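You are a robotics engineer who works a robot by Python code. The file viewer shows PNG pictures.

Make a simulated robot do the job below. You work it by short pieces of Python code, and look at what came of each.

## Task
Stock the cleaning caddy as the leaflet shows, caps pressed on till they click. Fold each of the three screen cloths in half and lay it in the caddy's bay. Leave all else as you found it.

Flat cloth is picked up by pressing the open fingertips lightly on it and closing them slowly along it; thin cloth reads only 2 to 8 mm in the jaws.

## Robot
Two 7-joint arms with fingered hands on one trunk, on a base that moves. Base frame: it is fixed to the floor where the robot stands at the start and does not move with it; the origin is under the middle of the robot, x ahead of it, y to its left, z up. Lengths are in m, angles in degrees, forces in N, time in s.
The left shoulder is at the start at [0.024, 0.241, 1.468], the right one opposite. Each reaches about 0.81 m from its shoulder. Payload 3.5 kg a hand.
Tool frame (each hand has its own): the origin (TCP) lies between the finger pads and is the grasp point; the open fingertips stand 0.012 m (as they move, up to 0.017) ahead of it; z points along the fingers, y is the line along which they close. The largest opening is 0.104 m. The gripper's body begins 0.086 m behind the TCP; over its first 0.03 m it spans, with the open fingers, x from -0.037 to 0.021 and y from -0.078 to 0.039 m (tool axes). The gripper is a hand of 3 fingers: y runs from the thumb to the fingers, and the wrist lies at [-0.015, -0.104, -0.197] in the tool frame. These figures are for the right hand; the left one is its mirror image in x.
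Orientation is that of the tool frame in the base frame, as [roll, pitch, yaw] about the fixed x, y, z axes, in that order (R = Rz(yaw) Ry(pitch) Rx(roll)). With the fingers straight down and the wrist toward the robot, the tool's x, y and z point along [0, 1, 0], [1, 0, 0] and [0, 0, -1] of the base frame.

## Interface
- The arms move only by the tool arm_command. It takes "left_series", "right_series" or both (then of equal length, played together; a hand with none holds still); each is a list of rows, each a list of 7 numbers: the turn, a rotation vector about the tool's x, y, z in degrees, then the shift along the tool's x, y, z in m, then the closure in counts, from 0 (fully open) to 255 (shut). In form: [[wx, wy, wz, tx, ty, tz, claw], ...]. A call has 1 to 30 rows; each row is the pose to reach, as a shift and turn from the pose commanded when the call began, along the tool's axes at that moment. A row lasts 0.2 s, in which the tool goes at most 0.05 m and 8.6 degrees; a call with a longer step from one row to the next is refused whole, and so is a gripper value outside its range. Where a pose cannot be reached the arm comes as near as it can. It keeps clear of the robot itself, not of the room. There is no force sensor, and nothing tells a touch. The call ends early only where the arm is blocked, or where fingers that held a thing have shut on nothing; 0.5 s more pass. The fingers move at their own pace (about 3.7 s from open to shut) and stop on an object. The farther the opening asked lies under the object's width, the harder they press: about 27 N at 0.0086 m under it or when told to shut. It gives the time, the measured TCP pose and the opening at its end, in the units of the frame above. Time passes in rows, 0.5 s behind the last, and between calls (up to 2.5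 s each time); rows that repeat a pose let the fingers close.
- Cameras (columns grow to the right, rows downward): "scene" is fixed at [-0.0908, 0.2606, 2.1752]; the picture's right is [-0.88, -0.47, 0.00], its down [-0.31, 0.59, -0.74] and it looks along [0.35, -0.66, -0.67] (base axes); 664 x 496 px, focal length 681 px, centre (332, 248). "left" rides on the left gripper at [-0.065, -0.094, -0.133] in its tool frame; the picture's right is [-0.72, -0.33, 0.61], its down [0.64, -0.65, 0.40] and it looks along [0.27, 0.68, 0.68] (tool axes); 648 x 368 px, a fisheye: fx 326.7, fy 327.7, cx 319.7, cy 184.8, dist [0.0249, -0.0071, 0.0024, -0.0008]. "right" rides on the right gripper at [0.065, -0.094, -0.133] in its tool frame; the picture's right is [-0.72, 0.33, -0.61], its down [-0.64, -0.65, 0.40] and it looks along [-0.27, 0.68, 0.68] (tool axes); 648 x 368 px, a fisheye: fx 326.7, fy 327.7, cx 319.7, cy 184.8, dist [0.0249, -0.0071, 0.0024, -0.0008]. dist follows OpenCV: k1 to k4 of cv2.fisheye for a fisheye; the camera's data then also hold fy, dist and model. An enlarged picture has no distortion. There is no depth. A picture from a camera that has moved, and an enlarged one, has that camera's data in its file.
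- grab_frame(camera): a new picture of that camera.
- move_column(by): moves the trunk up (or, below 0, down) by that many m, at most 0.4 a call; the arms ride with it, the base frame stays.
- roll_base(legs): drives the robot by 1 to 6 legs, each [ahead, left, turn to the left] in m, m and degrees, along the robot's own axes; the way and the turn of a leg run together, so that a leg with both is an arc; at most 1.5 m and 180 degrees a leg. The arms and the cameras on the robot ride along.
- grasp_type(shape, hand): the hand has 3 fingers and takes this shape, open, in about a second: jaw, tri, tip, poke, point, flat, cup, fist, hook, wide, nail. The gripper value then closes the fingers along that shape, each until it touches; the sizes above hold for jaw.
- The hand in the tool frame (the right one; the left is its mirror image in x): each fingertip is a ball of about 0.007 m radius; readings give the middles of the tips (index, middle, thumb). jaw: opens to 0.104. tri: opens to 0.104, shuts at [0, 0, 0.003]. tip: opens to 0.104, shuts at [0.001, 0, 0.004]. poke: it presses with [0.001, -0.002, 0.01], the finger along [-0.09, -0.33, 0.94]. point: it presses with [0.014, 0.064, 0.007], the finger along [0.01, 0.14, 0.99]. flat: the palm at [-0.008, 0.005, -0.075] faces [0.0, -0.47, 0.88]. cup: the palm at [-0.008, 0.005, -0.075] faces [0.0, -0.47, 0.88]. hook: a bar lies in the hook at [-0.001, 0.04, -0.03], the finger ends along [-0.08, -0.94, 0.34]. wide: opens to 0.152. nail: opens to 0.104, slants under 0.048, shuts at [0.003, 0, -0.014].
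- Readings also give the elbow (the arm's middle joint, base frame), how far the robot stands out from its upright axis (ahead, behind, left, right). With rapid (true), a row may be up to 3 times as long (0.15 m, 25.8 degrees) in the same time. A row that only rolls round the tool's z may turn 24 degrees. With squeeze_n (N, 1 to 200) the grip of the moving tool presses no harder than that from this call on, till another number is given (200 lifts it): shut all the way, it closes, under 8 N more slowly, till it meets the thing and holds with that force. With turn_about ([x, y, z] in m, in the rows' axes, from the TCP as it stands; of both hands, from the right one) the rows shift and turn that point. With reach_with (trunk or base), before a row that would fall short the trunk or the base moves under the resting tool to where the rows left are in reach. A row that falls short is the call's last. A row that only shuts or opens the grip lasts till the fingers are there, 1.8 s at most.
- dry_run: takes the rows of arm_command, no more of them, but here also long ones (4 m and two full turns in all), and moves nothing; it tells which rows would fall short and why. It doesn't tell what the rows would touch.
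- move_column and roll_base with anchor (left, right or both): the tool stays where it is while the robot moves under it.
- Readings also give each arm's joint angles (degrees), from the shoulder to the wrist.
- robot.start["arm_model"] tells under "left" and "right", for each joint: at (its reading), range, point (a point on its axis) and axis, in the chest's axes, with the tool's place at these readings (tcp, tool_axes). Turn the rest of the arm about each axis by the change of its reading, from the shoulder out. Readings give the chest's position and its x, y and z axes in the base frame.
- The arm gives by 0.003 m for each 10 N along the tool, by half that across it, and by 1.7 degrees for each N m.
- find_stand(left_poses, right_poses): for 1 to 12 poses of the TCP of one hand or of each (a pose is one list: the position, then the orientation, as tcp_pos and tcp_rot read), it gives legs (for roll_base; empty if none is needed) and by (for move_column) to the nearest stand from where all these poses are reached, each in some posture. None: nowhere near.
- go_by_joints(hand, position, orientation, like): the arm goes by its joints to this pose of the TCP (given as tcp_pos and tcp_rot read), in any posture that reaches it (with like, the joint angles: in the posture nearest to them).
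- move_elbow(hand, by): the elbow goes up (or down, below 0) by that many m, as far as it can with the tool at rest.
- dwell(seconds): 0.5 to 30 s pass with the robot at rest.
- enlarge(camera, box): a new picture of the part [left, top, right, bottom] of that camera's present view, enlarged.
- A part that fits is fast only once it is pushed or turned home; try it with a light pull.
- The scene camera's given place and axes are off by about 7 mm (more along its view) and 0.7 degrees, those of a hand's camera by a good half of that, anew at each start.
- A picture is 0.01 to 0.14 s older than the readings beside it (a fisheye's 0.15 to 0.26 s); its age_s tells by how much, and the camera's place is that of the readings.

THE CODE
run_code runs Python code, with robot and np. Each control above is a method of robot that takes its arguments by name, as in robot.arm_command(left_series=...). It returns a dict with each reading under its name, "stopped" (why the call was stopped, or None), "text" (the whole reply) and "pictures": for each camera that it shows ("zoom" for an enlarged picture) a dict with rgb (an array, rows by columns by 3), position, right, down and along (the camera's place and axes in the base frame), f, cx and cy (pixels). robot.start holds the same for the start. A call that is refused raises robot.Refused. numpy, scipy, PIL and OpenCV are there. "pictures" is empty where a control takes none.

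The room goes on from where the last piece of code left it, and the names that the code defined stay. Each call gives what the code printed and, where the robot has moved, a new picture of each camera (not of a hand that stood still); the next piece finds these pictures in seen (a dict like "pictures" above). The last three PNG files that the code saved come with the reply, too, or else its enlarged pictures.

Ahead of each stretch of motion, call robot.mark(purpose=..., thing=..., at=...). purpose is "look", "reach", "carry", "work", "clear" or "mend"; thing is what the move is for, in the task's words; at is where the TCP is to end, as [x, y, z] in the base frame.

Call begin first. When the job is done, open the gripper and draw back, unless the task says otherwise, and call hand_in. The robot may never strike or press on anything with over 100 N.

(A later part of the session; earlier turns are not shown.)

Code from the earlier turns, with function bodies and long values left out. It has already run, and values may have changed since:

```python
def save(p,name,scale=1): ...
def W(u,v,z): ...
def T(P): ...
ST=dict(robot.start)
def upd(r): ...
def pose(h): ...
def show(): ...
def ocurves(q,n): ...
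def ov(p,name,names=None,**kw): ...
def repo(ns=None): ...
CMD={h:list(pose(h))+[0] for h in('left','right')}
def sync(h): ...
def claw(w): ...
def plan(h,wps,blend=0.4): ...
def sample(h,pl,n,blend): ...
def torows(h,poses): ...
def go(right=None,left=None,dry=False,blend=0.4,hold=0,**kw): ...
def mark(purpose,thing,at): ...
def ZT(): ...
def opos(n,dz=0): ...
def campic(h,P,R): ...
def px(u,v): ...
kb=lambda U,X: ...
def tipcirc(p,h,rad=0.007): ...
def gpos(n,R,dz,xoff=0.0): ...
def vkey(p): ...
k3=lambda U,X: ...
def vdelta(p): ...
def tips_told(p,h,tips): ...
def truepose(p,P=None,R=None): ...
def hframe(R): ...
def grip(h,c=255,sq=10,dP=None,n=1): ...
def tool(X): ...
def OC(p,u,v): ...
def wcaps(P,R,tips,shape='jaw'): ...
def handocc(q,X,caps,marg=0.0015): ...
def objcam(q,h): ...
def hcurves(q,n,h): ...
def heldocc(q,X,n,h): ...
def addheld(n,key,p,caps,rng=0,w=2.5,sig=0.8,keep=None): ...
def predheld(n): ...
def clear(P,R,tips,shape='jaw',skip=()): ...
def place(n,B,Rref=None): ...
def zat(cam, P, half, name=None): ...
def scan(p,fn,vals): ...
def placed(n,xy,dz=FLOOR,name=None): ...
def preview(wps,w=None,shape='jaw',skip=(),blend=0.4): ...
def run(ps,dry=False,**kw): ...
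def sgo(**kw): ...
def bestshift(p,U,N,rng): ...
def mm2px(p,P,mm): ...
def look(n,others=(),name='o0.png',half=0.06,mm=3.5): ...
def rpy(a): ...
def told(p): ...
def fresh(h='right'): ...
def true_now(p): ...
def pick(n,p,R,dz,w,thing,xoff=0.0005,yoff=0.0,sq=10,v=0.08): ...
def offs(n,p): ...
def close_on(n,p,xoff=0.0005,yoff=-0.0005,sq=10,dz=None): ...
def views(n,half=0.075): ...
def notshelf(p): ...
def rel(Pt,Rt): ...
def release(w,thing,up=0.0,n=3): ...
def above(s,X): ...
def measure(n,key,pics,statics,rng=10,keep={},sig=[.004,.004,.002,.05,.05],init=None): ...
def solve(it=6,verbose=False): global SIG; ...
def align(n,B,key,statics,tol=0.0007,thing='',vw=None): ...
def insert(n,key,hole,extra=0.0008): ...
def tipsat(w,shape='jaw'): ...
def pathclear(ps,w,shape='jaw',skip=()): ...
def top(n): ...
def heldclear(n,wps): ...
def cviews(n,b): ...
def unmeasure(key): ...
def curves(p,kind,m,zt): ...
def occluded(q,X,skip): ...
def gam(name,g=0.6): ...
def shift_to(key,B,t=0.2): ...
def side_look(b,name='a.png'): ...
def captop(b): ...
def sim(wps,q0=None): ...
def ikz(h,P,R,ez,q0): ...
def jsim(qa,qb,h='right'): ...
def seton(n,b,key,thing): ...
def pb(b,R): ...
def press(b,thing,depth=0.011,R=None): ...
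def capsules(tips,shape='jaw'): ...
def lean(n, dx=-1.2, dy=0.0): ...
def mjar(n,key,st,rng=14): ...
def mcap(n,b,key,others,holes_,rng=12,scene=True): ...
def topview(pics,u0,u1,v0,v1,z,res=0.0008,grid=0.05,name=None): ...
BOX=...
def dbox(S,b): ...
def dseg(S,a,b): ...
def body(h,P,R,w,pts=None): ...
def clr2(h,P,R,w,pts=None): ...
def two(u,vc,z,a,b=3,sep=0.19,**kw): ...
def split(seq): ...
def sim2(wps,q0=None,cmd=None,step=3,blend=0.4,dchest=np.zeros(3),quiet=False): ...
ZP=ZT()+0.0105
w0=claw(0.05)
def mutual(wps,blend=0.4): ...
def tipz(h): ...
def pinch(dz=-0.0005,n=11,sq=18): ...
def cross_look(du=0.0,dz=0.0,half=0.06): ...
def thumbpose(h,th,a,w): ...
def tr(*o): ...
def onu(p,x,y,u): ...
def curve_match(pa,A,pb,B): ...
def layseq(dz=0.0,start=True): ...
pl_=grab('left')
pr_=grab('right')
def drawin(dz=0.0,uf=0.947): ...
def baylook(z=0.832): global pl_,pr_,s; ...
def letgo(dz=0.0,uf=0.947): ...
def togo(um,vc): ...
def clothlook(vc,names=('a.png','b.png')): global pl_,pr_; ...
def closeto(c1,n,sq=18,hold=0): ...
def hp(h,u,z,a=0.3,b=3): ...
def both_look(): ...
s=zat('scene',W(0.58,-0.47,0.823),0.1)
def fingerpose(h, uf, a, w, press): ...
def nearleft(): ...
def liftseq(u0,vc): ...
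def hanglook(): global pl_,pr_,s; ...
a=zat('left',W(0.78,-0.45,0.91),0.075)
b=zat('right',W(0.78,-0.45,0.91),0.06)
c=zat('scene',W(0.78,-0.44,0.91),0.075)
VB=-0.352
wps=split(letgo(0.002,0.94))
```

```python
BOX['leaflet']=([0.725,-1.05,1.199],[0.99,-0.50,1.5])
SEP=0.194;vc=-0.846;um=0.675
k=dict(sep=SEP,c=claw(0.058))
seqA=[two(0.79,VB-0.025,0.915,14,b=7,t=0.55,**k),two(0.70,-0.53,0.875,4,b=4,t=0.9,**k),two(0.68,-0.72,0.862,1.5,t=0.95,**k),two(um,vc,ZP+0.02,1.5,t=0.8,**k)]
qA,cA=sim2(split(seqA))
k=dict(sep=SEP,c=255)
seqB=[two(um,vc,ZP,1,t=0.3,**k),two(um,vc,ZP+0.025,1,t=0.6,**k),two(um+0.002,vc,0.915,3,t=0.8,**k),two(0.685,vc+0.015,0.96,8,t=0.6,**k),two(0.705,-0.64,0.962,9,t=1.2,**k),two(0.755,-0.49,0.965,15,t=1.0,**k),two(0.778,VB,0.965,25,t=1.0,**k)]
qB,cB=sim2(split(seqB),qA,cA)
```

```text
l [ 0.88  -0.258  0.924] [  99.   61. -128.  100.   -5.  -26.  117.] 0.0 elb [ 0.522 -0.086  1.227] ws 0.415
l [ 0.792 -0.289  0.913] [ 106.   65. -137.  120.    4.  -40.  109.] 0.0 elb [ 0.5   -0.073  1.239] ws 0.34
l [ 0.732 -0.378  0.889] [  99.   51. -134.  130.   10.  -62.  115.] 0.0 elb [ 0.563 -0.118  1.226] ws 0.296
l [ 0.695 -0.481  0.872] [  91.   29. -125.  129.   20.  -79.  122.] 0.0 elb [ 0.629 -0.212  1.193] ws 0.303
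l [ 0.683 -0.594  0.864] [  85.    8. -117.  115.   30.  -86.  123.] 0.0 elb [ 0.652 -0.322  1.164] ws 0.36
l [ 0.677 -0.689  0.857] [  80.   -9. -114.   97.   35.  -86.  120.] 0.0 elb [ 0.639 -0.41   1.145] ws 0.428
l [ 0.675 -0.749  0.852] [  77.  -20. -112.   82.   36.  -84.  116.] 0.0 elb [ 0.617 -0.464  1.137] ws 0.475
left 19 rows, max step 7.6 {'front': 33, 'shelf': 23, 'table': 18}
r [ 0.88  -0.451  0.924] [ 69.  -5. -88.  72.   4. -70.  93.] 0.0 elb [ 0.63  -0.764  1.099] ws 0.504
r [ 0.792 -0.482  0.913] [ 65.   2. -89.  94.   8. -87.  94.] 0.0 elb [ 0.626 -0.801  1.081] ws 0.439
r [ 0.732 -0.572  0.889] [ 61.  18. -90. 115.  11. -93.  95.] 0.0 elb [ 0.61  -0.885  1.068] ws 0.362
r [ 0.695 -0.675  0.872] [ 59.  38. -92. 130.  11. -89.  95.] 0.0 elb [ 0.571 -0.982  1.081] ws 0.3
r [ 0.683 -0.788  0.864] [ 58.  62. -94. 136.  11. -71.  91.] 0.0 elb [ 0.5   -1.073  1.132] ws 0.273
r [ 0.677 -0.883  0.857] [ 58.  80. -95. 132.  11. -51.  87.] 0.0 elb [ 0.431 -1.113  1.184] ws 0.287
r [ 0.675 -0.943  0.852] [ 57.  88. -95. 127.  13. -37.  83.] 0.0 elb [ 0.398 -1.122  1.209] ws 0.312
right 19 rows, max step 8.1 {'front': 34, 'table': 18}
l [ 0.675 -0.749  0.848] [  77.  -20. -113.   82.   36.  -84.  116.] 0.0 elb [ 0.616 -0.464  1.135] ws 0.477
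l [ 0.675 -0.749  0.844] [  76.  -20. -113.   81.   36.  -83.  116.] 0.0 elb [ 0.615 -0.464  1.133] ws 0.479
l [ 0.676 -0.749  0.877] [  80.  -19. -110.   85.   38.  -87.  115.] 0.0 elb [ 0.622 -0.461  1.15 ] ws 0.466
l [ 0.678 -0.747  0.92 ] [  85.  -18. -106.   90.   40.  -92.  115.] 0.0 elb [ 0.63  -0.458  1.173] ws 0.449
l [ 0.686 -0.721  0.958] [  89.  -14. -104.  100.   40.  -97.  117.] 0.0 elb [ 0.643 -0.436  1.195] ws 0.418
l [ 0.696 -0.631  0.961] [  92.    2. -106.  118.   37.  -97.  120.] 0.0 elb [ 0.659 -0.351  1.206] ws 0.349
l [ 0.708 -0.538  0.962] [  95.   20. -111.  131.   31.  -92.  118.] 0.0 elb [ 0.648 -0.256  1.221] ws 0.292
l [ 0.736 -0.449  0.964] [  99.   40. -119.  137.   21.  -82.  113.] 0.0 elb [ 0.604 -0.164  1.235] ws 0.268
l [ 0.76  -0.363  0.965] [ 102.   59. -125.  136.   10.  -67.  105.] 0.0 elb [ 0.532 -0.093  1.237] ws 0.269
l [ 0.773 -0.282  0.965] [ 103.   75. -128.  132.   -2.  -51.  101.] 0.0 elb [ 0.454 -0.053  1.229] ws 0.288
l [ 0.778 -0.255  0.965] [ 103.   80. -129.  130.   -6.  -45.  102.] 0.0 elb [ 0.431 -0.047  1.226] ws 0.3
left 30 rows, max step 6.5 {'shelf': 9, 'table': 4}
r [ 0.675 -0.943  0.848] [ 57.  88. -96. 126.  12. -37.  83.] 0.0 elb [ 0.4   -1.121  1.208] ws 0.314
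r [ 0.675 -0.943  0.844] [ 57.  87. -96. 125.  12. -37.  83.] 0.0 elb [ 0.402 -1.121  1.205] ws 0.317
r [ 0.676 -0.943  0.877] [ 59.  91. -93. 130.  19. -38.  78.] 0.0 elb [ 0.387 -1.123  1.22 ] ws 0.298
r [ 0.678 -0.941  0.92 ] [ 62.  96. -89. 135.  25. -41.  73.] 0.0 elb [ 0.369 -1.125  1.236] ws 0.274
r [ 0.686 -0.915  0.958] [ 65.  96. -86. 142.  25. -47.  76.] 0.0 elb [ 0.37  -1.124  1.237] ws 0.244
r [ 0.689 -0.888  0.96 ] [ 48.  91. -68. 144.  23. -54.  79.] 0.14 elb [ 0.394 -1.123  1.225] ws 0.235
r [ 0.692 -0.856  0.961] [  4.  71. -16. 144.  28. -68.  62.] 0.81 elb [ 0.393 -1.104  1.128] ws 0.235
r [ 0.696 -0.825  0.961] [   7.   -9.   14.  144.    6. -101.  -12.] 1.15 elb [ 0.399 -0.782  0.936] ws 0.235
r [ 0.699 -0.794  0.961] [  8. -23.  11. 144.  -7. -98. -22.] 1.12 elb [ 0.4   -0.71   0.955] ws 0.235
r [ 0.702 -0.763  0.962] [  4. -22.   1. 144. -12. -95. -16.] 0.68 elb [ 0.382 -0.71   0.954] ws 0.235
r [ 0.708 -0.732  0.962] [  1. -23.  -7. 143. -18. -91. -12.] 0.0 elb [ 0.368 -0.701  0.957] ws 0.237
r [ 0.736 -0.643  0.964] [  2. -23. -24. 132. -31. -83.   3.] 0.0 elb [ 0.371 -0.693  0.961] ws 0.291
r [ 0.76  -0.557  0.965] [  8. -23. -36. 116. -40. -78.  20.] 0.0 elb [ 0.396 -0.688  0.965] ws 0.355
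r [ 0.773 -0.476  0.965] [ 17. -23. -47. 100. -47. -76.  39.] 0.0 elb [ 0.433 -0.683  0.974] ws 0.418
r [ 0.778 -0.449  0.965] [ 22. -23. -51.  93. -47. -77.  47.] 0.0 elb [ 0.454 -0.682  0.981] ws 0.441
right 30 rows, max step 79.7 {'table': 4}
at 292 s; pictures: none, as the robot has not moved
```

```python
k=dict(sep=SEP,c=255)
seqB=[two(um,vc,ZP,1,t=0.3,**k),two(um,vc,ZP+0.025,1,t=0.6,**k),two(um+0.004,vc,0.91,3,t=0.8,**k),two(0.71,vc+0.008,0.958,8,t=0.6,**k),two(0.75,vc+0.08,0.963,14,t=0.7,**k),two(0.762,-0.50,0.965,18,t=1.6,**k),two(0.778,VB,0.965,25,t=1.0,**k)]
for ez in(1.14,1.10):
    ql=np.array(ST['left_joint angles'],float)
    for z in np.linspace(1.224,ez,6): ql,e,el=ikz('left',*pose('left'),z,ql)
    print(ez,np.round(ql),round(e,3),T(el))
    q0={'left':ql,'right':ST['right_joint angles']}
    qA,cA=sim2({'left':split(seqA)['left']},q0,step=4)
    qB,cB=sim2({'left':split(seqB)['left']},qA,cA,step=4)
    qC,cC=sim2({'left':split(drawin(0.005,0.94))['left']},qB,cB,step=4)
qA,cA=sim2({'right':split(seqA)['right']},quiet=True);qB,cB=sim2({'right':split(seqB)['right']},qA,cA,step=3);qC,cC=sim2({'right':split(drawin(0.005,0.94))['right']},qB,cB,step=4)
```

```text
1.14 [ 56.  63. -71.  98.  21. -27.  69.] 0.0 [ 0.4832 -0.0816  1.14  ]
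l [ 0.88  -0.258  0.924] [ 56.  64. -70. 100.  20. -29.  70.] 0.0 elb [ 0.478 -0.079  1.141] ws 0.415
l [ 0.77  -0.315  0.906] [ 50.  68. -72. 125.  16. -52.  78.] 0.0 elb [ 0.455 -0.069  1.143] ws 0.32
l [ 0.701 -0.445  0.875] [ 48.  45. -78. 131.  10. -83.  83.] 0.0 elb [ 0.514 -0.144  1.065] ws 0.293
l [ 0.683 -0.594  0.864] [ 48.  14. -83. 115.   6. -98.  85.] 0.0 elb [ 0.561 -0.291  1.016] ws 0.36
l [ 0.676 -0.719  0.854] [ 48.  -9. -86.  90.   3. -97.  87.] 0.0 elb [ 0.558 -0.415  1.02 ] ws 0.451
l [ 0.675 -0.749  0.852] [ 48. -15. -86.  82.   3. -95.  88.] 0.0 elb [ 0.552 -0.445  1.027] ws 0.475
left 19 rows, max step 8.1 {'front': 33, 'table': 18}
l [ 0.675 -0.749  0.848] [ 48. -15. -86.  82.   3. -94.  88.] 0.0 elb [ 0.551 -0.445  1.026] ws 0.477
l [ 0.675 -0.749  0.853] [ 48. -15. -86.  82.   4. -95.  87.] 0.0 elb [ 0.553 -0.445  1.027] ws 0.475
l [ 0.679 -0.749  0.904] [  52.  -16.  -83.   88.    5. -102.   85.] 0.0 elb [ 0.565 -0.448  1.042] ws 0.457
l [ 0.716 -0.729  0.957] [  58.  -13.  -80.   94.    4. -105.   82.] 0.0 elb [ 0.589 -0.434  1.062] ws 0.438
l [ 0.752 -0.636  0.963] [  59.    5.  -79.  110.    3. -103.   81.] 0.0 elb [ 0.602 -0.34   1.056] ws 0.379
l [ 0.757 -0.503  0.964] [ 56.  31. -75. 129.   5. -95.  79.] 0.0 elb [ 0.57  -0.205  1.066] ws 0.301
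l [ 0.765 -0.373  0.965] [ 52.  60. -70. 136.   8. -73.  79.] 0.0 elb [ 0.488 -0.092  1.12 ] ws 0.272
l [ 0.777 -0.263  0.965] [ 47.  80. -69. 130.   1. -47.  87.] 0.0 elb [ 0.413 -0.047  1.183] ws 0.296
l [ 0.778 -0.255  0.965] [ 47.  81. -69. 130.   0. -45.  88.] 0.0 elb [ 0.409 -0.046  1.187] ws 0.3
left 30 rows, max step 7.3 {'table': 4}
l [ 0.784 -0.255  0.963] [ 47.  80. -69. 128.   0. -44.  88.] 0.0 elb [ 0.412 -0.047  1.183] ws 0.305
l [ 0.857 -0.255  0.929] [ 49.  68. -68. 109.  -2. -33.  87.] 0.0 elb [ 0.455 -0.069  1.141] ws 0.385
l [ 0.914 -0.255  0.885] [ 50.  56. -68.  88.  -4. -21.  87.] 0.0 elb [ 0.493 -0.102  1.106] ws 0.458
l [ 0.94  -0.255  0.862] [ 51.  50. -68.  76.  -6. -15.  87.] 0.0 elb [ 0.513 -0.124  1.09 ] ws 0.492
left 13 rows, max step 5.6 {'back': 19, 'lend': 36, 'wall': 26, 'table': 25}
1.1 [ 40.  58. -48.  98.  29. -32.  51.] 0.0 [ 0.4686 -0.093   1.1   ]
l [ 0.88  -0.258  0.924] [ 39.  59. -47. 100.  28. -33.  53.] 0.0 elb [ 0.463 -0.09   1.101] ws 0.415
l [ 0.77  -0.315  0.906] [ 29.  63. -47. 125.  19. -55.  65.] 0.0 elb [ 0.432 -0.079  1.101] ws 0.32
l [ 0.701 -0.445  0.875] [ 30.  40. -59. 131.   6. -85.  68.] 0.0 elb [ 0.47  -0.164  1.015] ws 0.293
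l [ 0.683 -0.594  0.864] [ 34.  11. -70. 115.  -5. -98.  70.] 0.0 elb [ 0.509 -0.308  0.974] ws 0.36
l [ 0.676 -0.719  0.854] [ 37. -11. -75.  90. -10. -96.  75.] 0.0 elb [ 0.513 -0.425  0.989] ws 0.451
l [ 0.675 -0.749  0.852] [ 37. -17. -76.  82. -11. -94.  76.] 0.0 elb [ 0.511 -0.453  0.999] ws 0.475
left 19 rows, max step 8.0 {'front': 33, 'table': 18}
l [ 0.675 -0.749  0.848] [ 37. -17. -76.  82. -11. -93.  76.] 0.0 elb [ 0.51  -0.453  0.998] ws 0.477
l [ 0.675 -0.749  0.853] [ 37. -17. -75.  82. -10. -94.  76.] 0.0 elb [ 0.511 -0.454  0.999] ws 0.475
l [ 0.679 -0.749  0.904] [  40.  -18.  -74.   88.  -10. -101.   73.] 0.0 elb [ 0.523 -0.46   1.011] ws 0.457
l [ 0.716 -0.729  0.957] [  46.  -16.  -70.   94.  -10. -104.   69.] 0.0 elb [ 0.548 -0.449  1.025] ws 0.438
l [ 0.752 -0.636  0.963] [  46.    1.  -67.  110.  -10. -102.   66.] 0.0 elb [ 0.559 -0.36   1.009] ws 0.379
l [ 0.757 -0.503  0.964] [ 41.  25. -59. 129.  -3. -96.  63.] 0.0 elb [ 0.529 -0.232  1.01 ] ws 0.301
l [ 0.765 -0.373  0.965] [ 32.  53. -47. 136.   7. -75.  65.] 0.0 elb [ 0.46  -0.112  1.064] ws 0.272
l [ 0.777 -0.263  0.965] [ 21.  76. -39. 130.   5. -47.  77.] 0.0 elb [ 0.398 -0.052  1.153] ws 0.296
l [ 0.778 -0.255  0.965] [ 20.  77. -39. 130.   4. -45.  79.] 0.0 elb [ 0.395 -0.049  1.16 ] ws 0.3
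left 30 rows, max step 7.7 {'table': 4}
l [ 0.784 -0.255  0.963] [ 21.  76. -39. 128.   5. -44.  78.] 0.0 elb [ 0.397 -0.051  1.154] ws 0.305
l [ 0.857 -0.255  0.929] [ 30.  63. -43. 109.   7. -34.  68.] 0.0 elb [ 0.435 -0.081  1.1  ] ws 0.385
l [ 0.914 -0.255  0.885] [ 38.  52. -50.  88.  10. -22.  63.] 0.0 elb [ 0.477 -0.114  1.073] ws 0.458
l [ 0.94  -0.255  0.862] [ 42.  47. -53.  76.  12. -15.  60.] 0.0 elb [ 0.5   -0.134  1.065] ws 0.492
left 13 rows, max step 5.6 {'back': 19, 'lend': 36, 'wall': 26, 'table': 25}
right 19 rows, max step 8.1 {'front': 34, 'table': 18}
r [ 0.675 -0.943  0.848] [ 57.  88. -96. 126.  12. -37.  83.] 0.0 elb [ 0.4   -1.121  1.208] ws 0.314
r [ 0.675 -0.943  0.845] [ 57.  87. -96. 126.  12. -37.  83.] 0.0 elb [ 0.402 -1.121  1.206] ws 0.317
r [ 0.676 -0.943  0.877] [ 60.  91. -93. 130.  19. -38.  78.] 0.0 elb [ 0.388 -1.123  1.22 ] ws 0.298
r [ 0.685 -0.941  0.918] [ 62.  95. -89. 134.  26. -40.  73.] 0.0 elb [ 0.374 -1.124  1.233] ws 0.28
r [ 0.716 -0.923  0.957] [ 66.  92. -85. 136.  27. -45.  73.] 0.0 elb [ 0.385 -1.124  1.229] ws 0.27
r [ 0.747 -0.859  0.963] [ 66.  79. -84. 138.  18. -59.  82.] 0.0 elb [ 0.447 -1.11   1.194] ws 0.265
r [ 0.754 -0.763  0.964] [ 66.  58. -85. 138.  12. -79.  87.] 0.0 elb [ 0.531 -1.059  1.145] ws 0.262
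r [ 0.759 -0.663  0.964] [ 67.  35. -86. 131.   9. -94.  90.] 0.0 elb [ 0.599 -0.968  1.109] ws 0.294
r [ 0.765 -0.567  0.965] [  67.   16.  -88.  118.    6. -101.   92.] 0.0 elb [ 0.629 -0.87   1.093] ws 0.35
r [ 0.775 -0.479  0.965] [  68.   -1.  -91.  100.    1. -100.   93.] 0.0 elb [ 0.63  -0.782  1.093] ws 0.416
r [ 0.778 -0.449  0.965] [ 68.  -7. -91.  93.   0. -98.  94.] 0.0 elb [ 0.625 -0.753  1.095] ws 0.441
right 30 rows, max step 7.6 {'table': 4}
r [ 0.784 -0.449  0.963] [ 68.  -7. -91.  92.  -0. -97.  94.] 0.0 elb [ 0.626 -0.754  1.095] ws 0.444
r [ 0.857 -0.449  0.929] [ 68.  -6. -92.  76.  -3. -78.  97.] 0.0 elb [ 0.626 -0.758  1.093] ws 0.491
r [ 0.914 -0.449  0.885] [ 66. -10. -93.  55.  -6. -59. 101.] 0.0 elb [ 0.616 -0.737  1.087] ws 0.541
r [ 0.94  -0.449  0.862] [ 65. -16. -94.  38.  -8. -47. 105.] 0.0 elb [ 0.604 -0.707  1.088] ws 0.568
right 13 rows, max step 5.6 {'back': 19, 'wall': 26, 'table': 25}
at 292 s; pictures: none, as the robot has not moved
```

```python
mark('reach','purple screen cloth',two(um,vc,ZP,1,sep=SEP)['right']['P'])
r=upd(robot.move_elbow(hand='left',by=-0.065));print(r.get('stopped'));show()
print('drift',T(pose('left')[0]-CMD['left'][0])*1000)
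k=dict(sep=SEP)
seqA=[two(0.79,VB-0.025,0.915,14,b=7,t=0.55,**k),two(0.70,-0.53,0.875,4,b=4,t=0.9,**k),two(0.68,-0.72,0.862,1.5,t=0.95,**k),two(um,vc,ZP+0.02,1,t=0.8,**k)]
for i,s_ in enumerate(seqA):
    s_['left']['c']=claw(0.058) if i else claw(0.05);s_['right']['c']=claw(0.05)
wps=split(seqA);sim2(wps,step=6);mutual(wps)
sgo(**wps)
clothlook(vc)
s=zat('scene',W(0.90,-0.35,0.85),0.17);save(s,'c.png',1.5);gam('c.png',0.8)
```

```text
None
left T [ 0.8903 -0.2552  0.9242] rot [157.9, 9.3, 78.2] open 0.0402 q [68.1, 64.1, -86.5, 97.8, 14.7, -25.8, 81.7] elb [ 0.4938 -0.079   1.163 ]
right T [ 0.8904 -0.4484  0.9246] rot [157.8, -9.2, 85.7] open 0.0394 q [68.9, -5.7, -87.6, 68.5, 4.0, -67.3, 92.9] elb [ 0.6297 -0.7587  1.101 ]
t 293.7 base [0.2233, -0.6158, -6.9] chest [ 0.3413 -0.5813  1.2374] [0.64, 0.24, 0.56, 0.3]
drift [ 0.2784  0.3194 -0.8   ]
l [ 0.88  -0.258  0.924] [ 68.  65. -87. 100.  15. -27.  82.] 0.0 elb [ 0.489 -0.077  1.165] ws 0.416
l [ 0.732 -0.378  0.889] [ 63.  59. -91. 130.  12. -67.  89.] 0.0 elb [ 0.503 -0.094  1.137] ws 0.297
l [ 0.683 -0.594  0.864] [ 58.  15. -93. 115.  13. -97.  96.] 0.0 elb [ 0.593 -0.289  1.052] ws 0.36
l [ 0.675 -0.749  0.852] [ 56. -15. -93.  82.  13. -93.  95.] 0.0 elb [ 0.576 -0.444  1.053] ws 0.476
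left 19 rows, max step 8.0 {'front': 34, 'table': 18}
r [ 0.88  -0.451  0.924] [ 69.  -5. -88.  72.   4. -69.  93.] 0.0 elb [ 0.63  -0.764  1.099] ws 0.504
r [ 0.732 -0.572  0.889] [ 61.  18. -90. 115.  11. -93.  95.] 0.0 elb [ 0.61  -0.885  1.068] ws 0.362
r [ 0.683 -0.788  0.864] [ 58.  62. -94. 135.  11. -71.  91.] 0.0 elb [ 0.499 -1.073  1.133] ws 0.274
r [ 0.675 -0.943  0.852] [ 58.  88. -95. 126.  14. -37.  82.] 0.0 elb [ 0.399 -1.121  1.209] ws 0.313
right 19 rows, max step 8.1 {'front': 35, 'table': 18}
between the arms mm [70, 67, 62, 58, 54, 51, 48, 45, 43, 42, 41, 40, 39, 38, 38, 38, 38, 38, 38]
NOTE ["left joints allow a turn about the tool's z of: [80.0, -10.0]", "right joints allow a turn about the tool's z of: [120.0, -20.0]"]
right at [ 0.6756 -0.9435  0.8519] err mm [ 0.6 -0.5 -0.2] deg [ 0.   -0.2  -0.16] open 0.0486 elb [ 0.398  -1.1215  1.209 ] chest z 1.2369 t 298.0
left at [ 0.6753 -0.7493  0.8519] err mm [ 0.3 -0.3 -0.2] deg [-0.1  -0.3   0.27] open 0.0564 elb [ 0.5744 -0.4444  1.05  ] chest z 1.2369 t 298.0
at 298 s; pictures: scene, right, left, a.png, b.png, c.png
```

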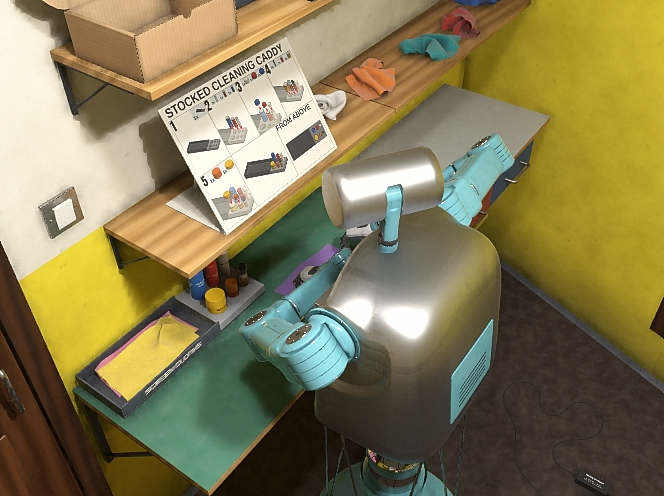

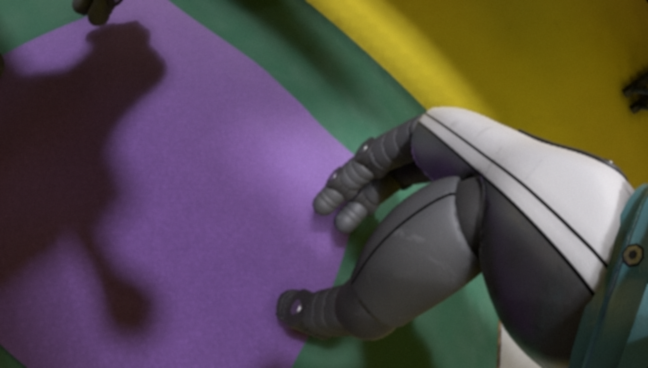

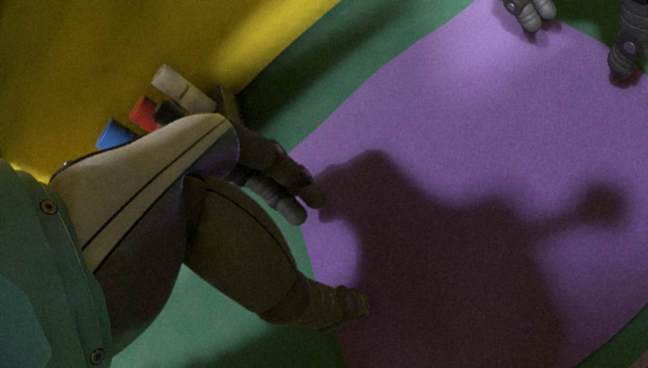

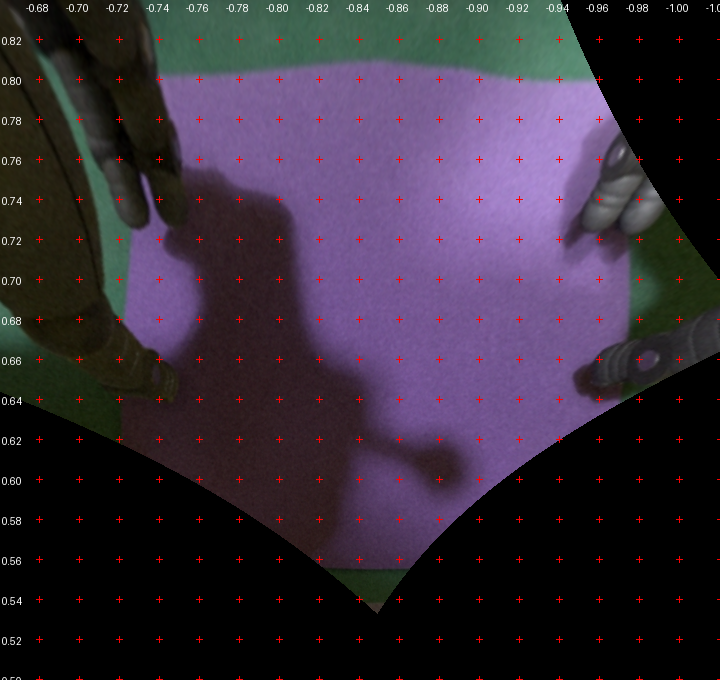

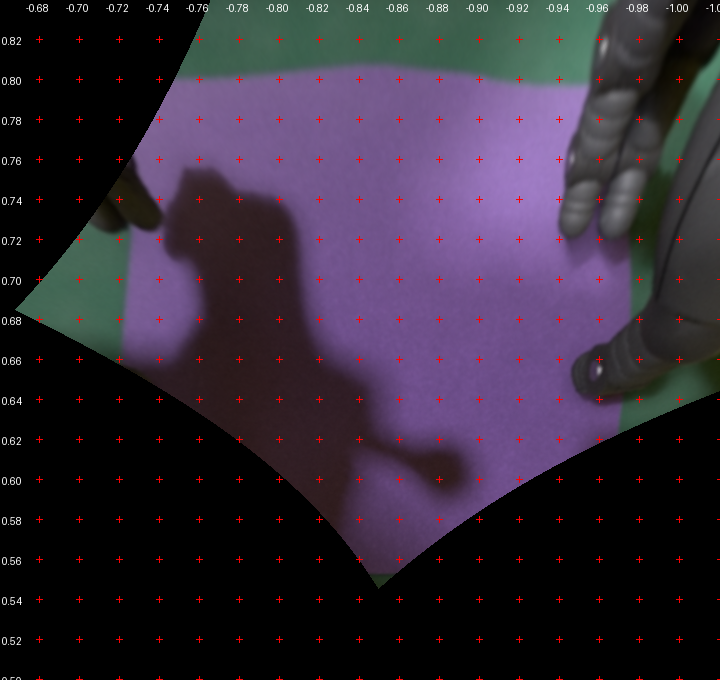

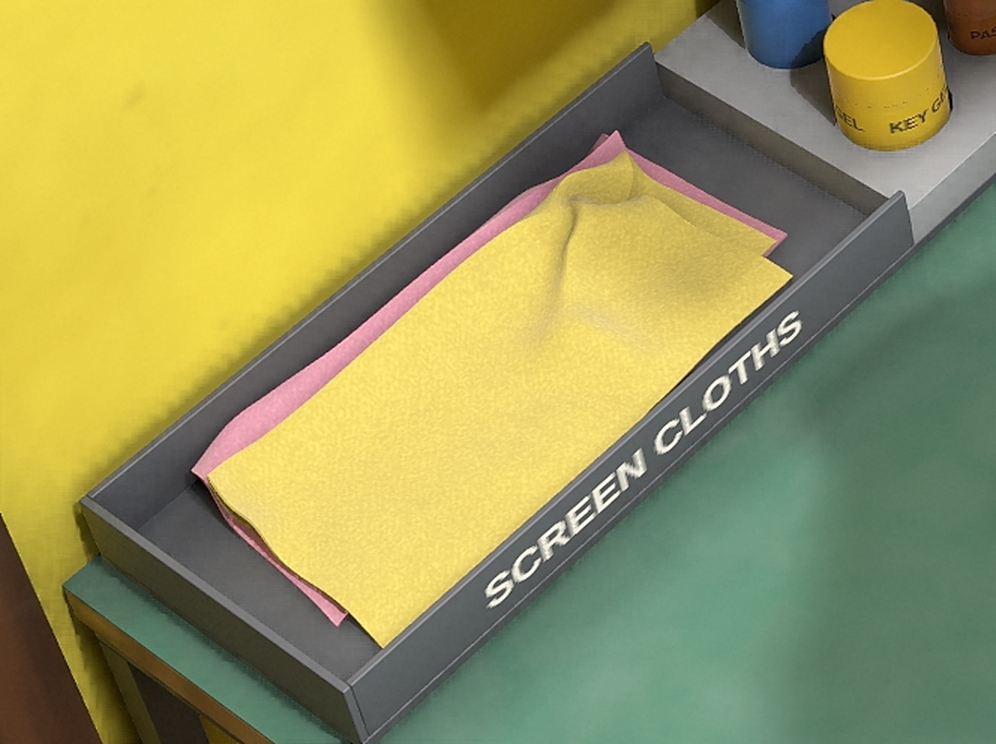

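```python
vc=-0.849;um=0.6765
uf=um+0.0358
PL,RL,cL=fingerpose('left',uf,2.2,0.058,0.0013)
g=two(um,vc,ZP-0.0005,1,sep=SEP,c=w0)['right']
mark('reach','purple screen cloth',g['P'])
go(left=[dict(P=PL+[0,0,0.006],R=RL,t=0.4),dict(P=PL,t=0.3)],right=[dict(P=g['P']+[0,0,0.006],R=g['R'],t=0.4),dict(P=g['P'],t=0.3)],blend=0.2)
for h in('left','right'): print(h,ST[h+'_fingertips'],tipz(h))
psl=[fingerpose('left',uf,a,w,0.0015) for a,w in zip(np.linspace(2.2,2.9,8),np.linspace(0.054,0.028,8))];psl+=[psl[-1]]*5
P,R,c=CMD['right'];psr=[(P+[0,0,-0.0005],R,c+(255-c)*min(1,(i+1)/11)) for i in range(13)]
mark('work','purple screen cloth',P)
try: run({'left':psl,'right':psr},squeeze_n=18)
except RuntimeError as e: print(e)
for h in('left','right'): print(h,ST[h+'_fingertips'],tipz(h))
clothlook(vc);both_look()
```

```text
NOTE ["left joints allow a turn about the tool's z of: [80.0, 0.0]", "right joints allow a turn about the tool's z of: [120.0, -20.0]"]
right at [ 0.6778 -0.9458  0.833 ] err mm [1.3 0.2 1.4] deg [ 0.   -0.2  -0.16] open 0.0491 elb [ 0.4067 -1.1193  1.199 ] chest z 1.2375 t 299.4
left at [ 0.6765 -0.7525  0.8332] err mm [ 0.2 -0.5  1.5] deg [-0.2   0.    0.02] open 0.0567 elb [ 0.5617 -0.4472  1.039 ] chest z 1.2375 t 299.4
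left [[-0.0065, 0.0355, 0.0038], [0.0111, 0.0356, 0.004], [-0.0004, -0.0375, 0.0034]] [ 2.5  1.4 -0.2]
right [[0.0058, 0.0312, 0.0036], [-0.011, 0.0327, 0.0031], [0.0002, -0.0335, 0.0028]] [1.8 1.4 0.9]
STOPPED: stopped in row 10 (left hand): the held thing left the tool; the commanded pose is now the measured one
NOTE ["left joints allow a turn about the tool's z of: [80.0, 0.0]", "right joints allow a turn about the tool's z of: [120.0, -20.0]", 'stopped in row 10 (left hand): the held thing left the tool; the commanded pose is now the measured one']
t: 302.3
left_tcp_pos: [0.5811, -0.841, 0.8337]
left_tcp_rot: [177.2, 3.0, 81.8]
left_opening: 0.0278
left_shape: jaw
left_fingertips: [[-0.0058, 0.0218, 0.0046], [0.011, 0.0216, 0.0046], [0.0003, -0.024, 0.0026]]
left_joint angles: [52.9, -15.9, -91.5, 76.1, 7.5, -88.8, 92.7]
left_elbow: [0.4971, -0.522, 1.042]
right_tcp_pos: [0.5391, -1.0296, 0.8335]
right_tcp_rot: [179.0, -3.1, 82.0]
right_opening: 0.0105
right_shape: jaw
right_fingertips: [[0.0045, 0.0092, 0.0027], [-0.0114, 0.0119, 0.004], [0.0009, -0.005, -0.0005]]
right_joint angles: [53.4, 85.7, -93.5, 123.3, 10.1, -36.1, 84.9]
right_elbow: [0.247, -1.165, 1.2]
left joints allow a turn about the tool's z of: [80.0, 0.0]
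right joints allow a turn about the tool's z of: [120.0, -20.0]
trunk travel left (down, up): [-0.331, 0.423]
robot x, y, heading: [0.2233, -0.6158, -6.9]
stands out: [0.44, 0.24, 0.31, 0.6]
chest position: [0.2572, -0.6229, 1.2373]
chest axes: [[0.987, -0.1226, -0.1035], [0.1232, 0.9924, -0.0002], [0.1028, -0.0125, 0.9946]]
stopped in row 10 (left hand): the held thing left the tool; the commanded pose is now the measured one
ended short
left [[-0.0058, 0.0218, 0.0046], [0.011, 0.0216, 0.0046], [0.0003, -0.024, 0.0026]] [1.9 1.  1.3]
right [[0.0045, 0.0092, 0.0027], [-0.0114, 0.0119, 0.004], [0.0009, -0.005, -0.0005]] [2.6 0.5 5.4]
at 302 s; pictures: scene, right, left, a.png, b.png, c.png
```

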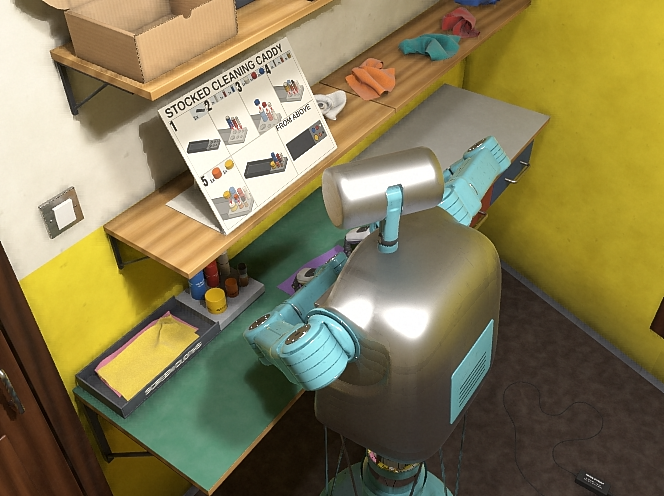

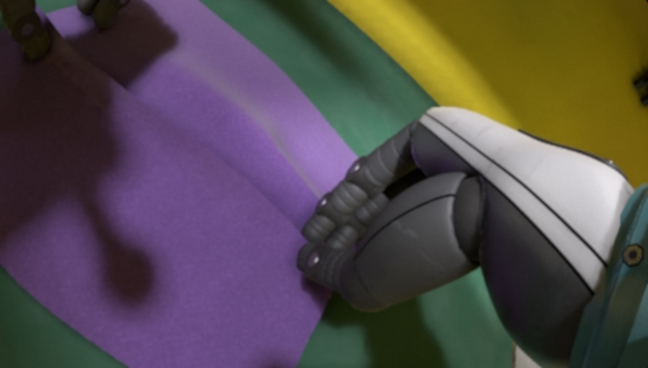

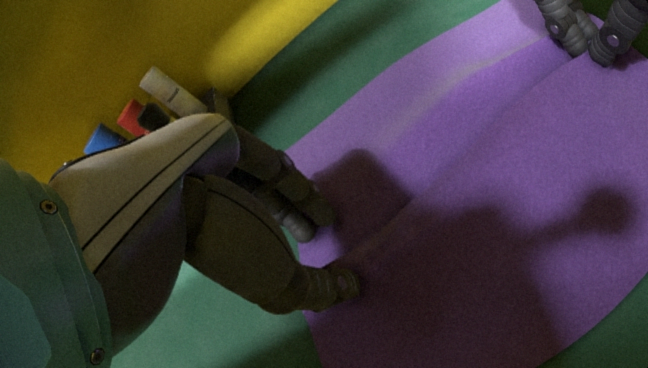

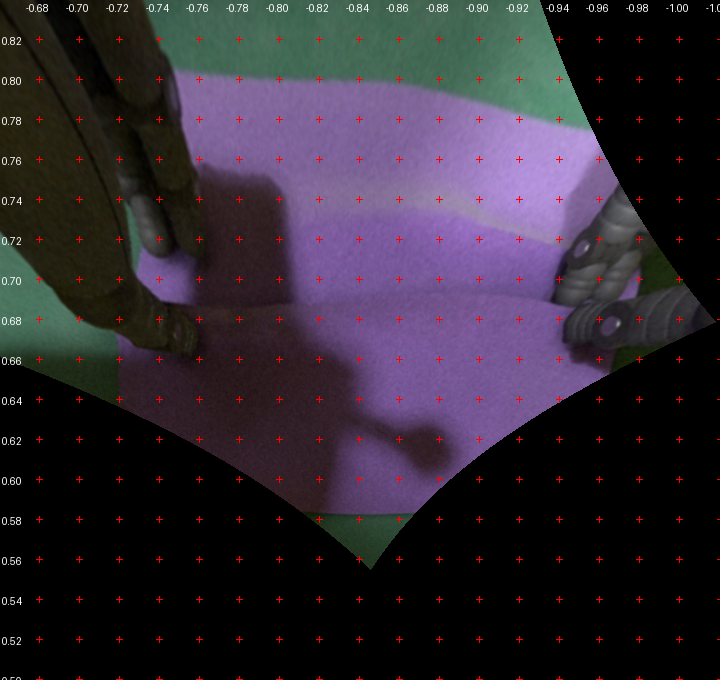

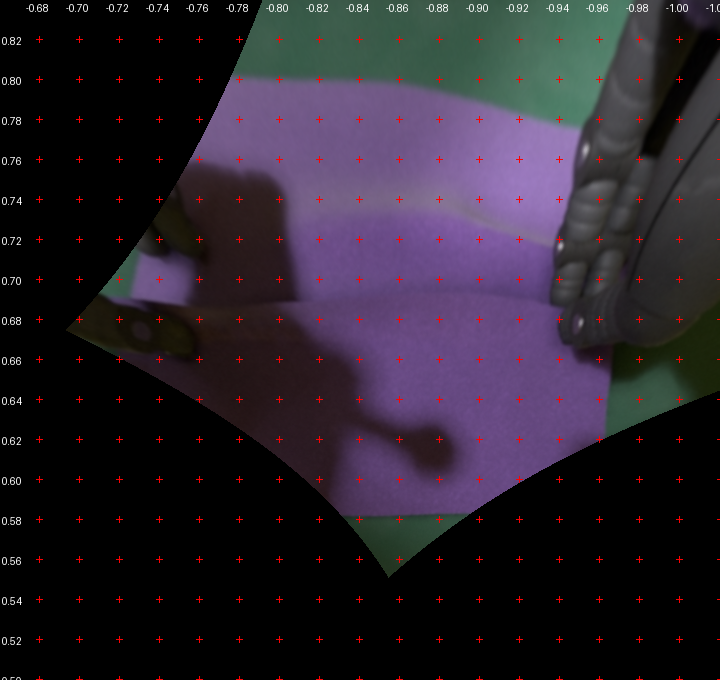

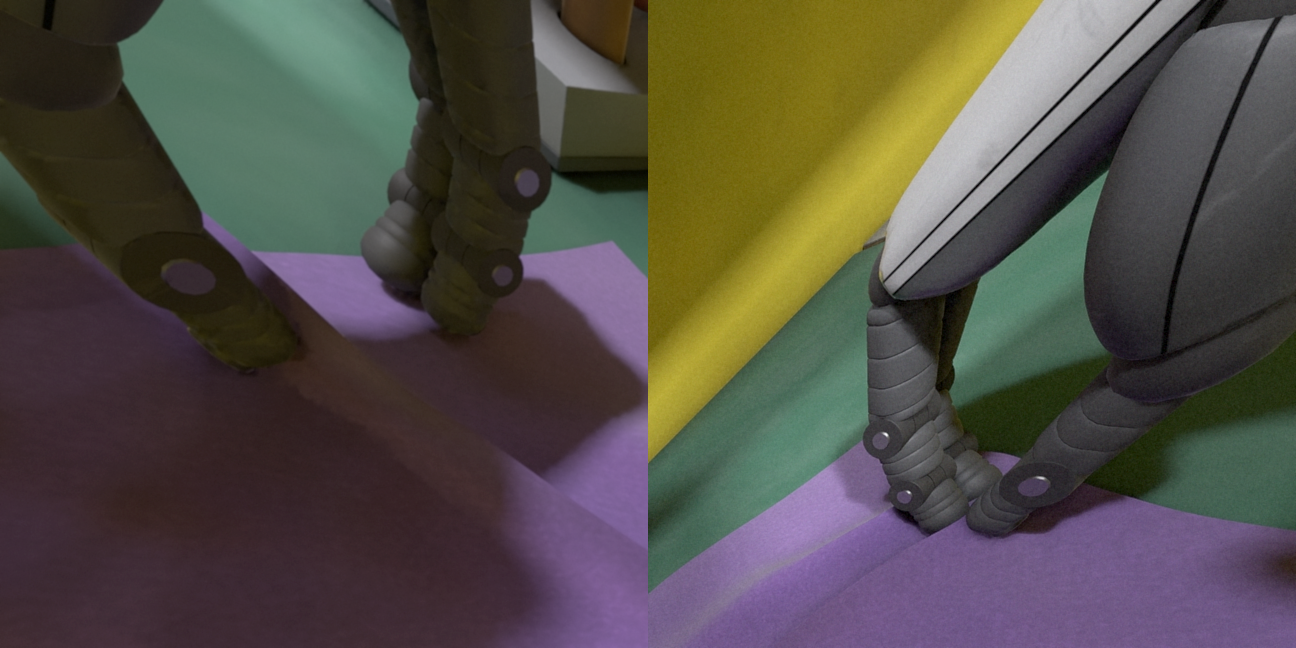

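```python
ws_=[0.028,0.028,0.024,0.020,0.016,0.012,0.008,0.004,0.0,0.0,0.0]
as_=[1.2,-0.5,-0.5,-0.5,-0.5,-0.5,-0.5,-0.3,0,0,0]
psl=[fingerpose('left',0.669+w+0.0148,a,w,0.0016) for a,w in zip(as_,ws_)]
P,R,c=CMD['right'];psr=[(P+[0,0,-0.0008],R,255)]*len(psl)
mark('work','purple screen cloth',P)
try: run({'left':psl,'right':psr},squeeze_n=18)
except RuntimeError as e: print(e)
for h in('left','right'): print(h,ST[h+'_fingertips'],tipz(h))
clothlook(vc);both_look()
```

```text
NOTE ["left joints allow a turn about the tool's z of: [80.0, 0.0]", "right joints allow a turn about the tool's z of: [120.0, -20.0]"]
left at [ 0.6768 -0.752   0.8336] err mm [-0.2 -0.   2. ] deg [-0.2  -0.2   0.11] open 0.0092 elb [ 0.5617 -0.4472  1.038 ] chest z 1.2374 t 304.9
right at [ 0.6773 -0.9445  0.8343] err mm [0.2 0.  1.6] deg [ 0.   -0.1  -0.01] open 0.0057 elb [ 0.4067 -1.1193  1.2   ] chest z 1.2374 t 304.9
left [[-0.0047, 0.0078, 0.0028], [0.0108, 0.0068, 0.0008], [-0.0009, -0.0056, -0.0003]] [2.5 3.6 5.3]
right [[0.0073, 0.009, 0.0038], [-0.011, 0.0097, 0.004], [0.0017, -0.0059, 0.0007]] [2.5 1.3 5. ]
at 305 s; pictures: scene, right, left, a.png, b.png, c.png
```

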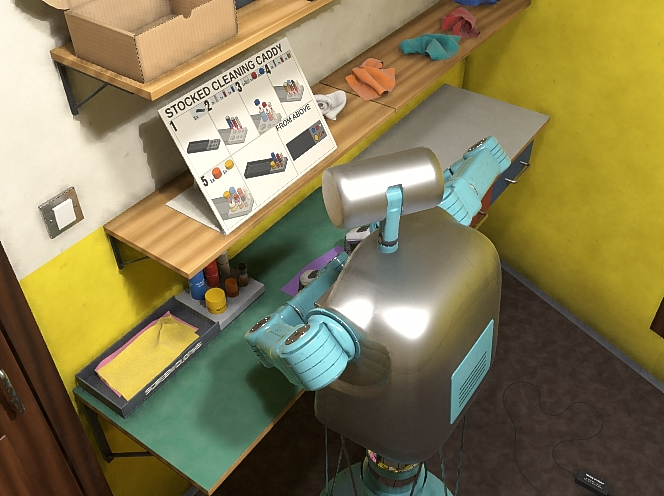

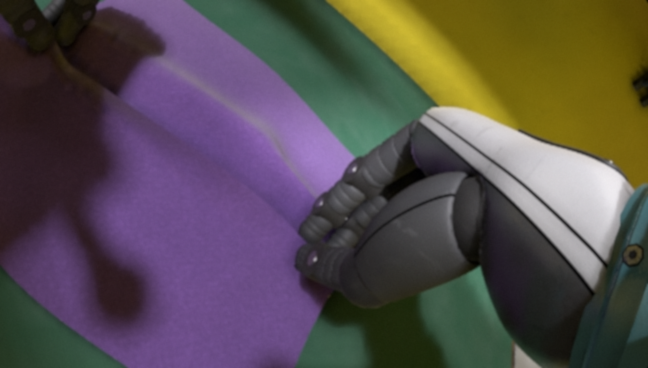

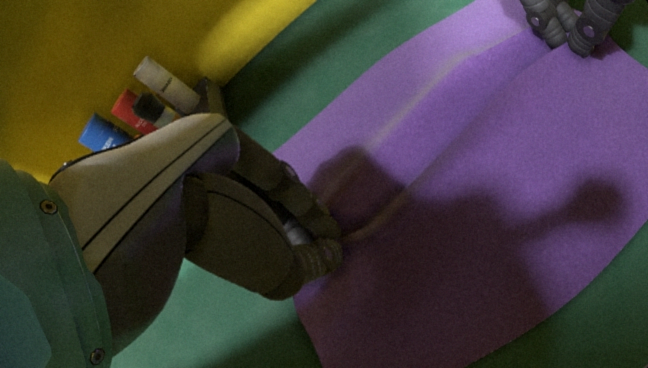

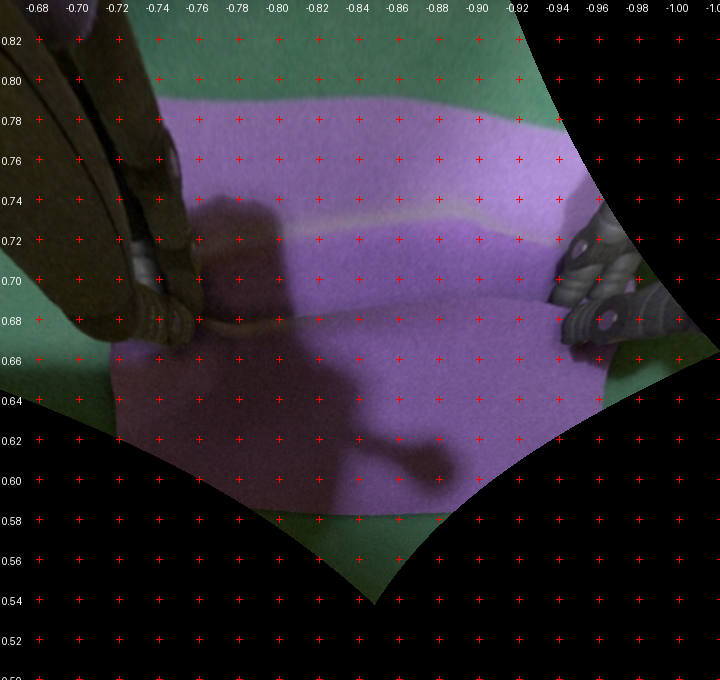

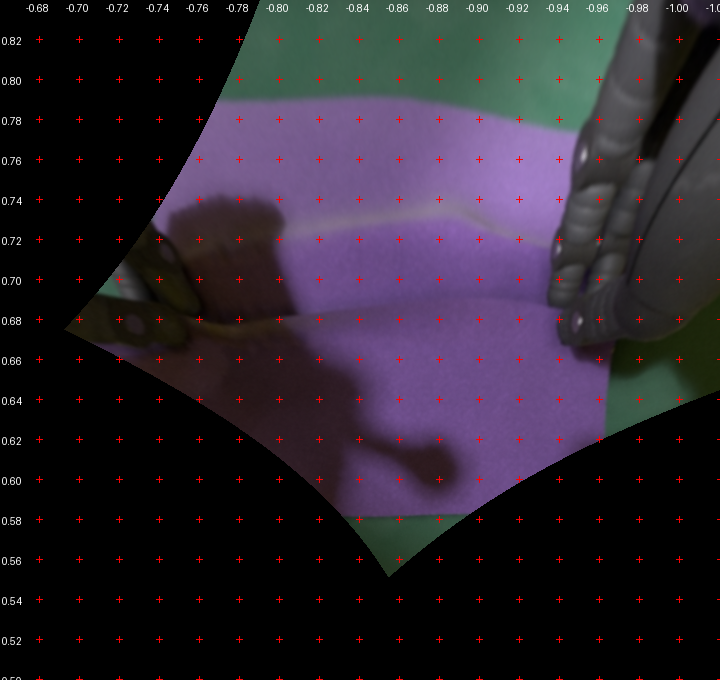

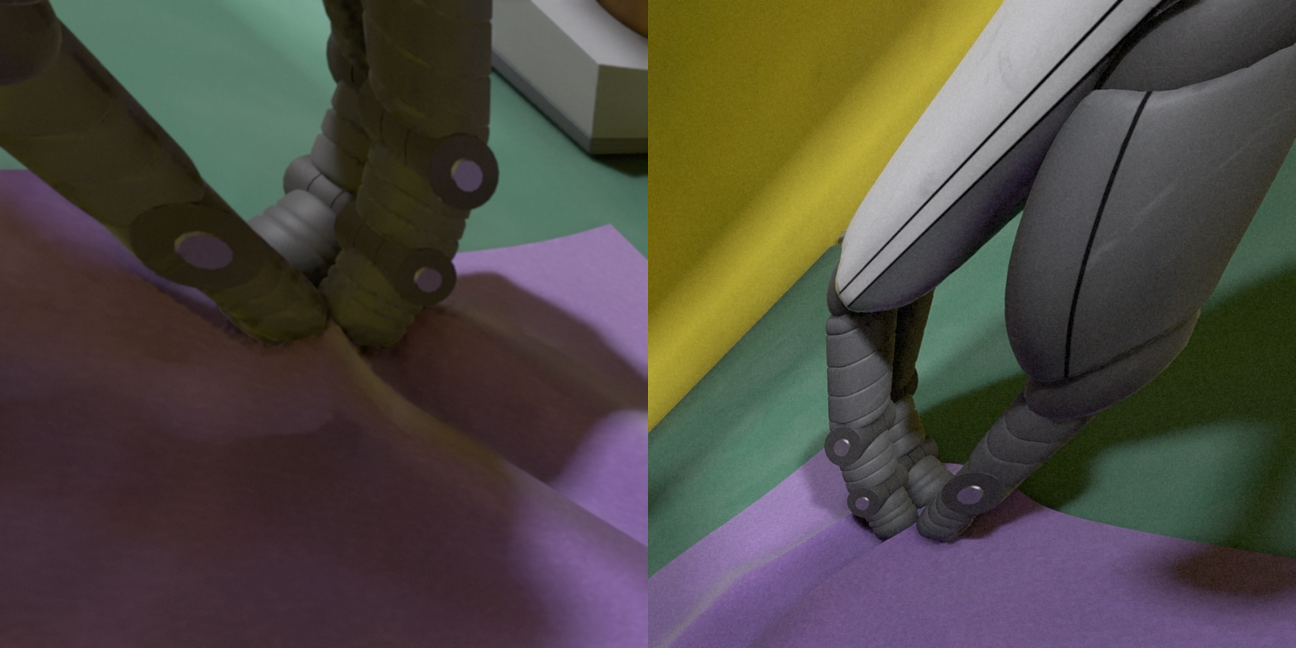

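```python
ps=[fingerpose('left',uf_,a,w,0.0012) for uf_,a,w in((0.687,5,0.006),(0.691,9,0.012),(0.695,9,0.017),(0.699,8,0.022),(0.703,7,0.027),(0.706,7,0.032),(0.706,7,0.032))]
mark('mend','purple screen cloth',ps[-1][0])
try: run({'left':ps})
except RuntimeError as e: print(e)
print(ST['left_fingertips'],tipz('left'),ST['right_opening'])
clothlook(vc);both_look()
```

```text
NOTE ["left joints allow a turn about the tool's z of: [90.0, 0.0]"]
left at [ 0.6836 -0.752   0.8361] err mm [0.8 0.  2.8] deg [-0.02 -0.19 -0.02] open 0.0319 elb [ 0.5507 -0.4477  1.028 ] chest z 1.2378 t 307.3
[[-0.0068, 0.023, 0.0038], [0.0112, 0.0231, 0.0041], [-0.0004, -0.0264, 0.0044]] [ 7.   5.7 -0.1] 0.0057
at 307 s; pictures: scene, left, a.png, b.png, c.png
```

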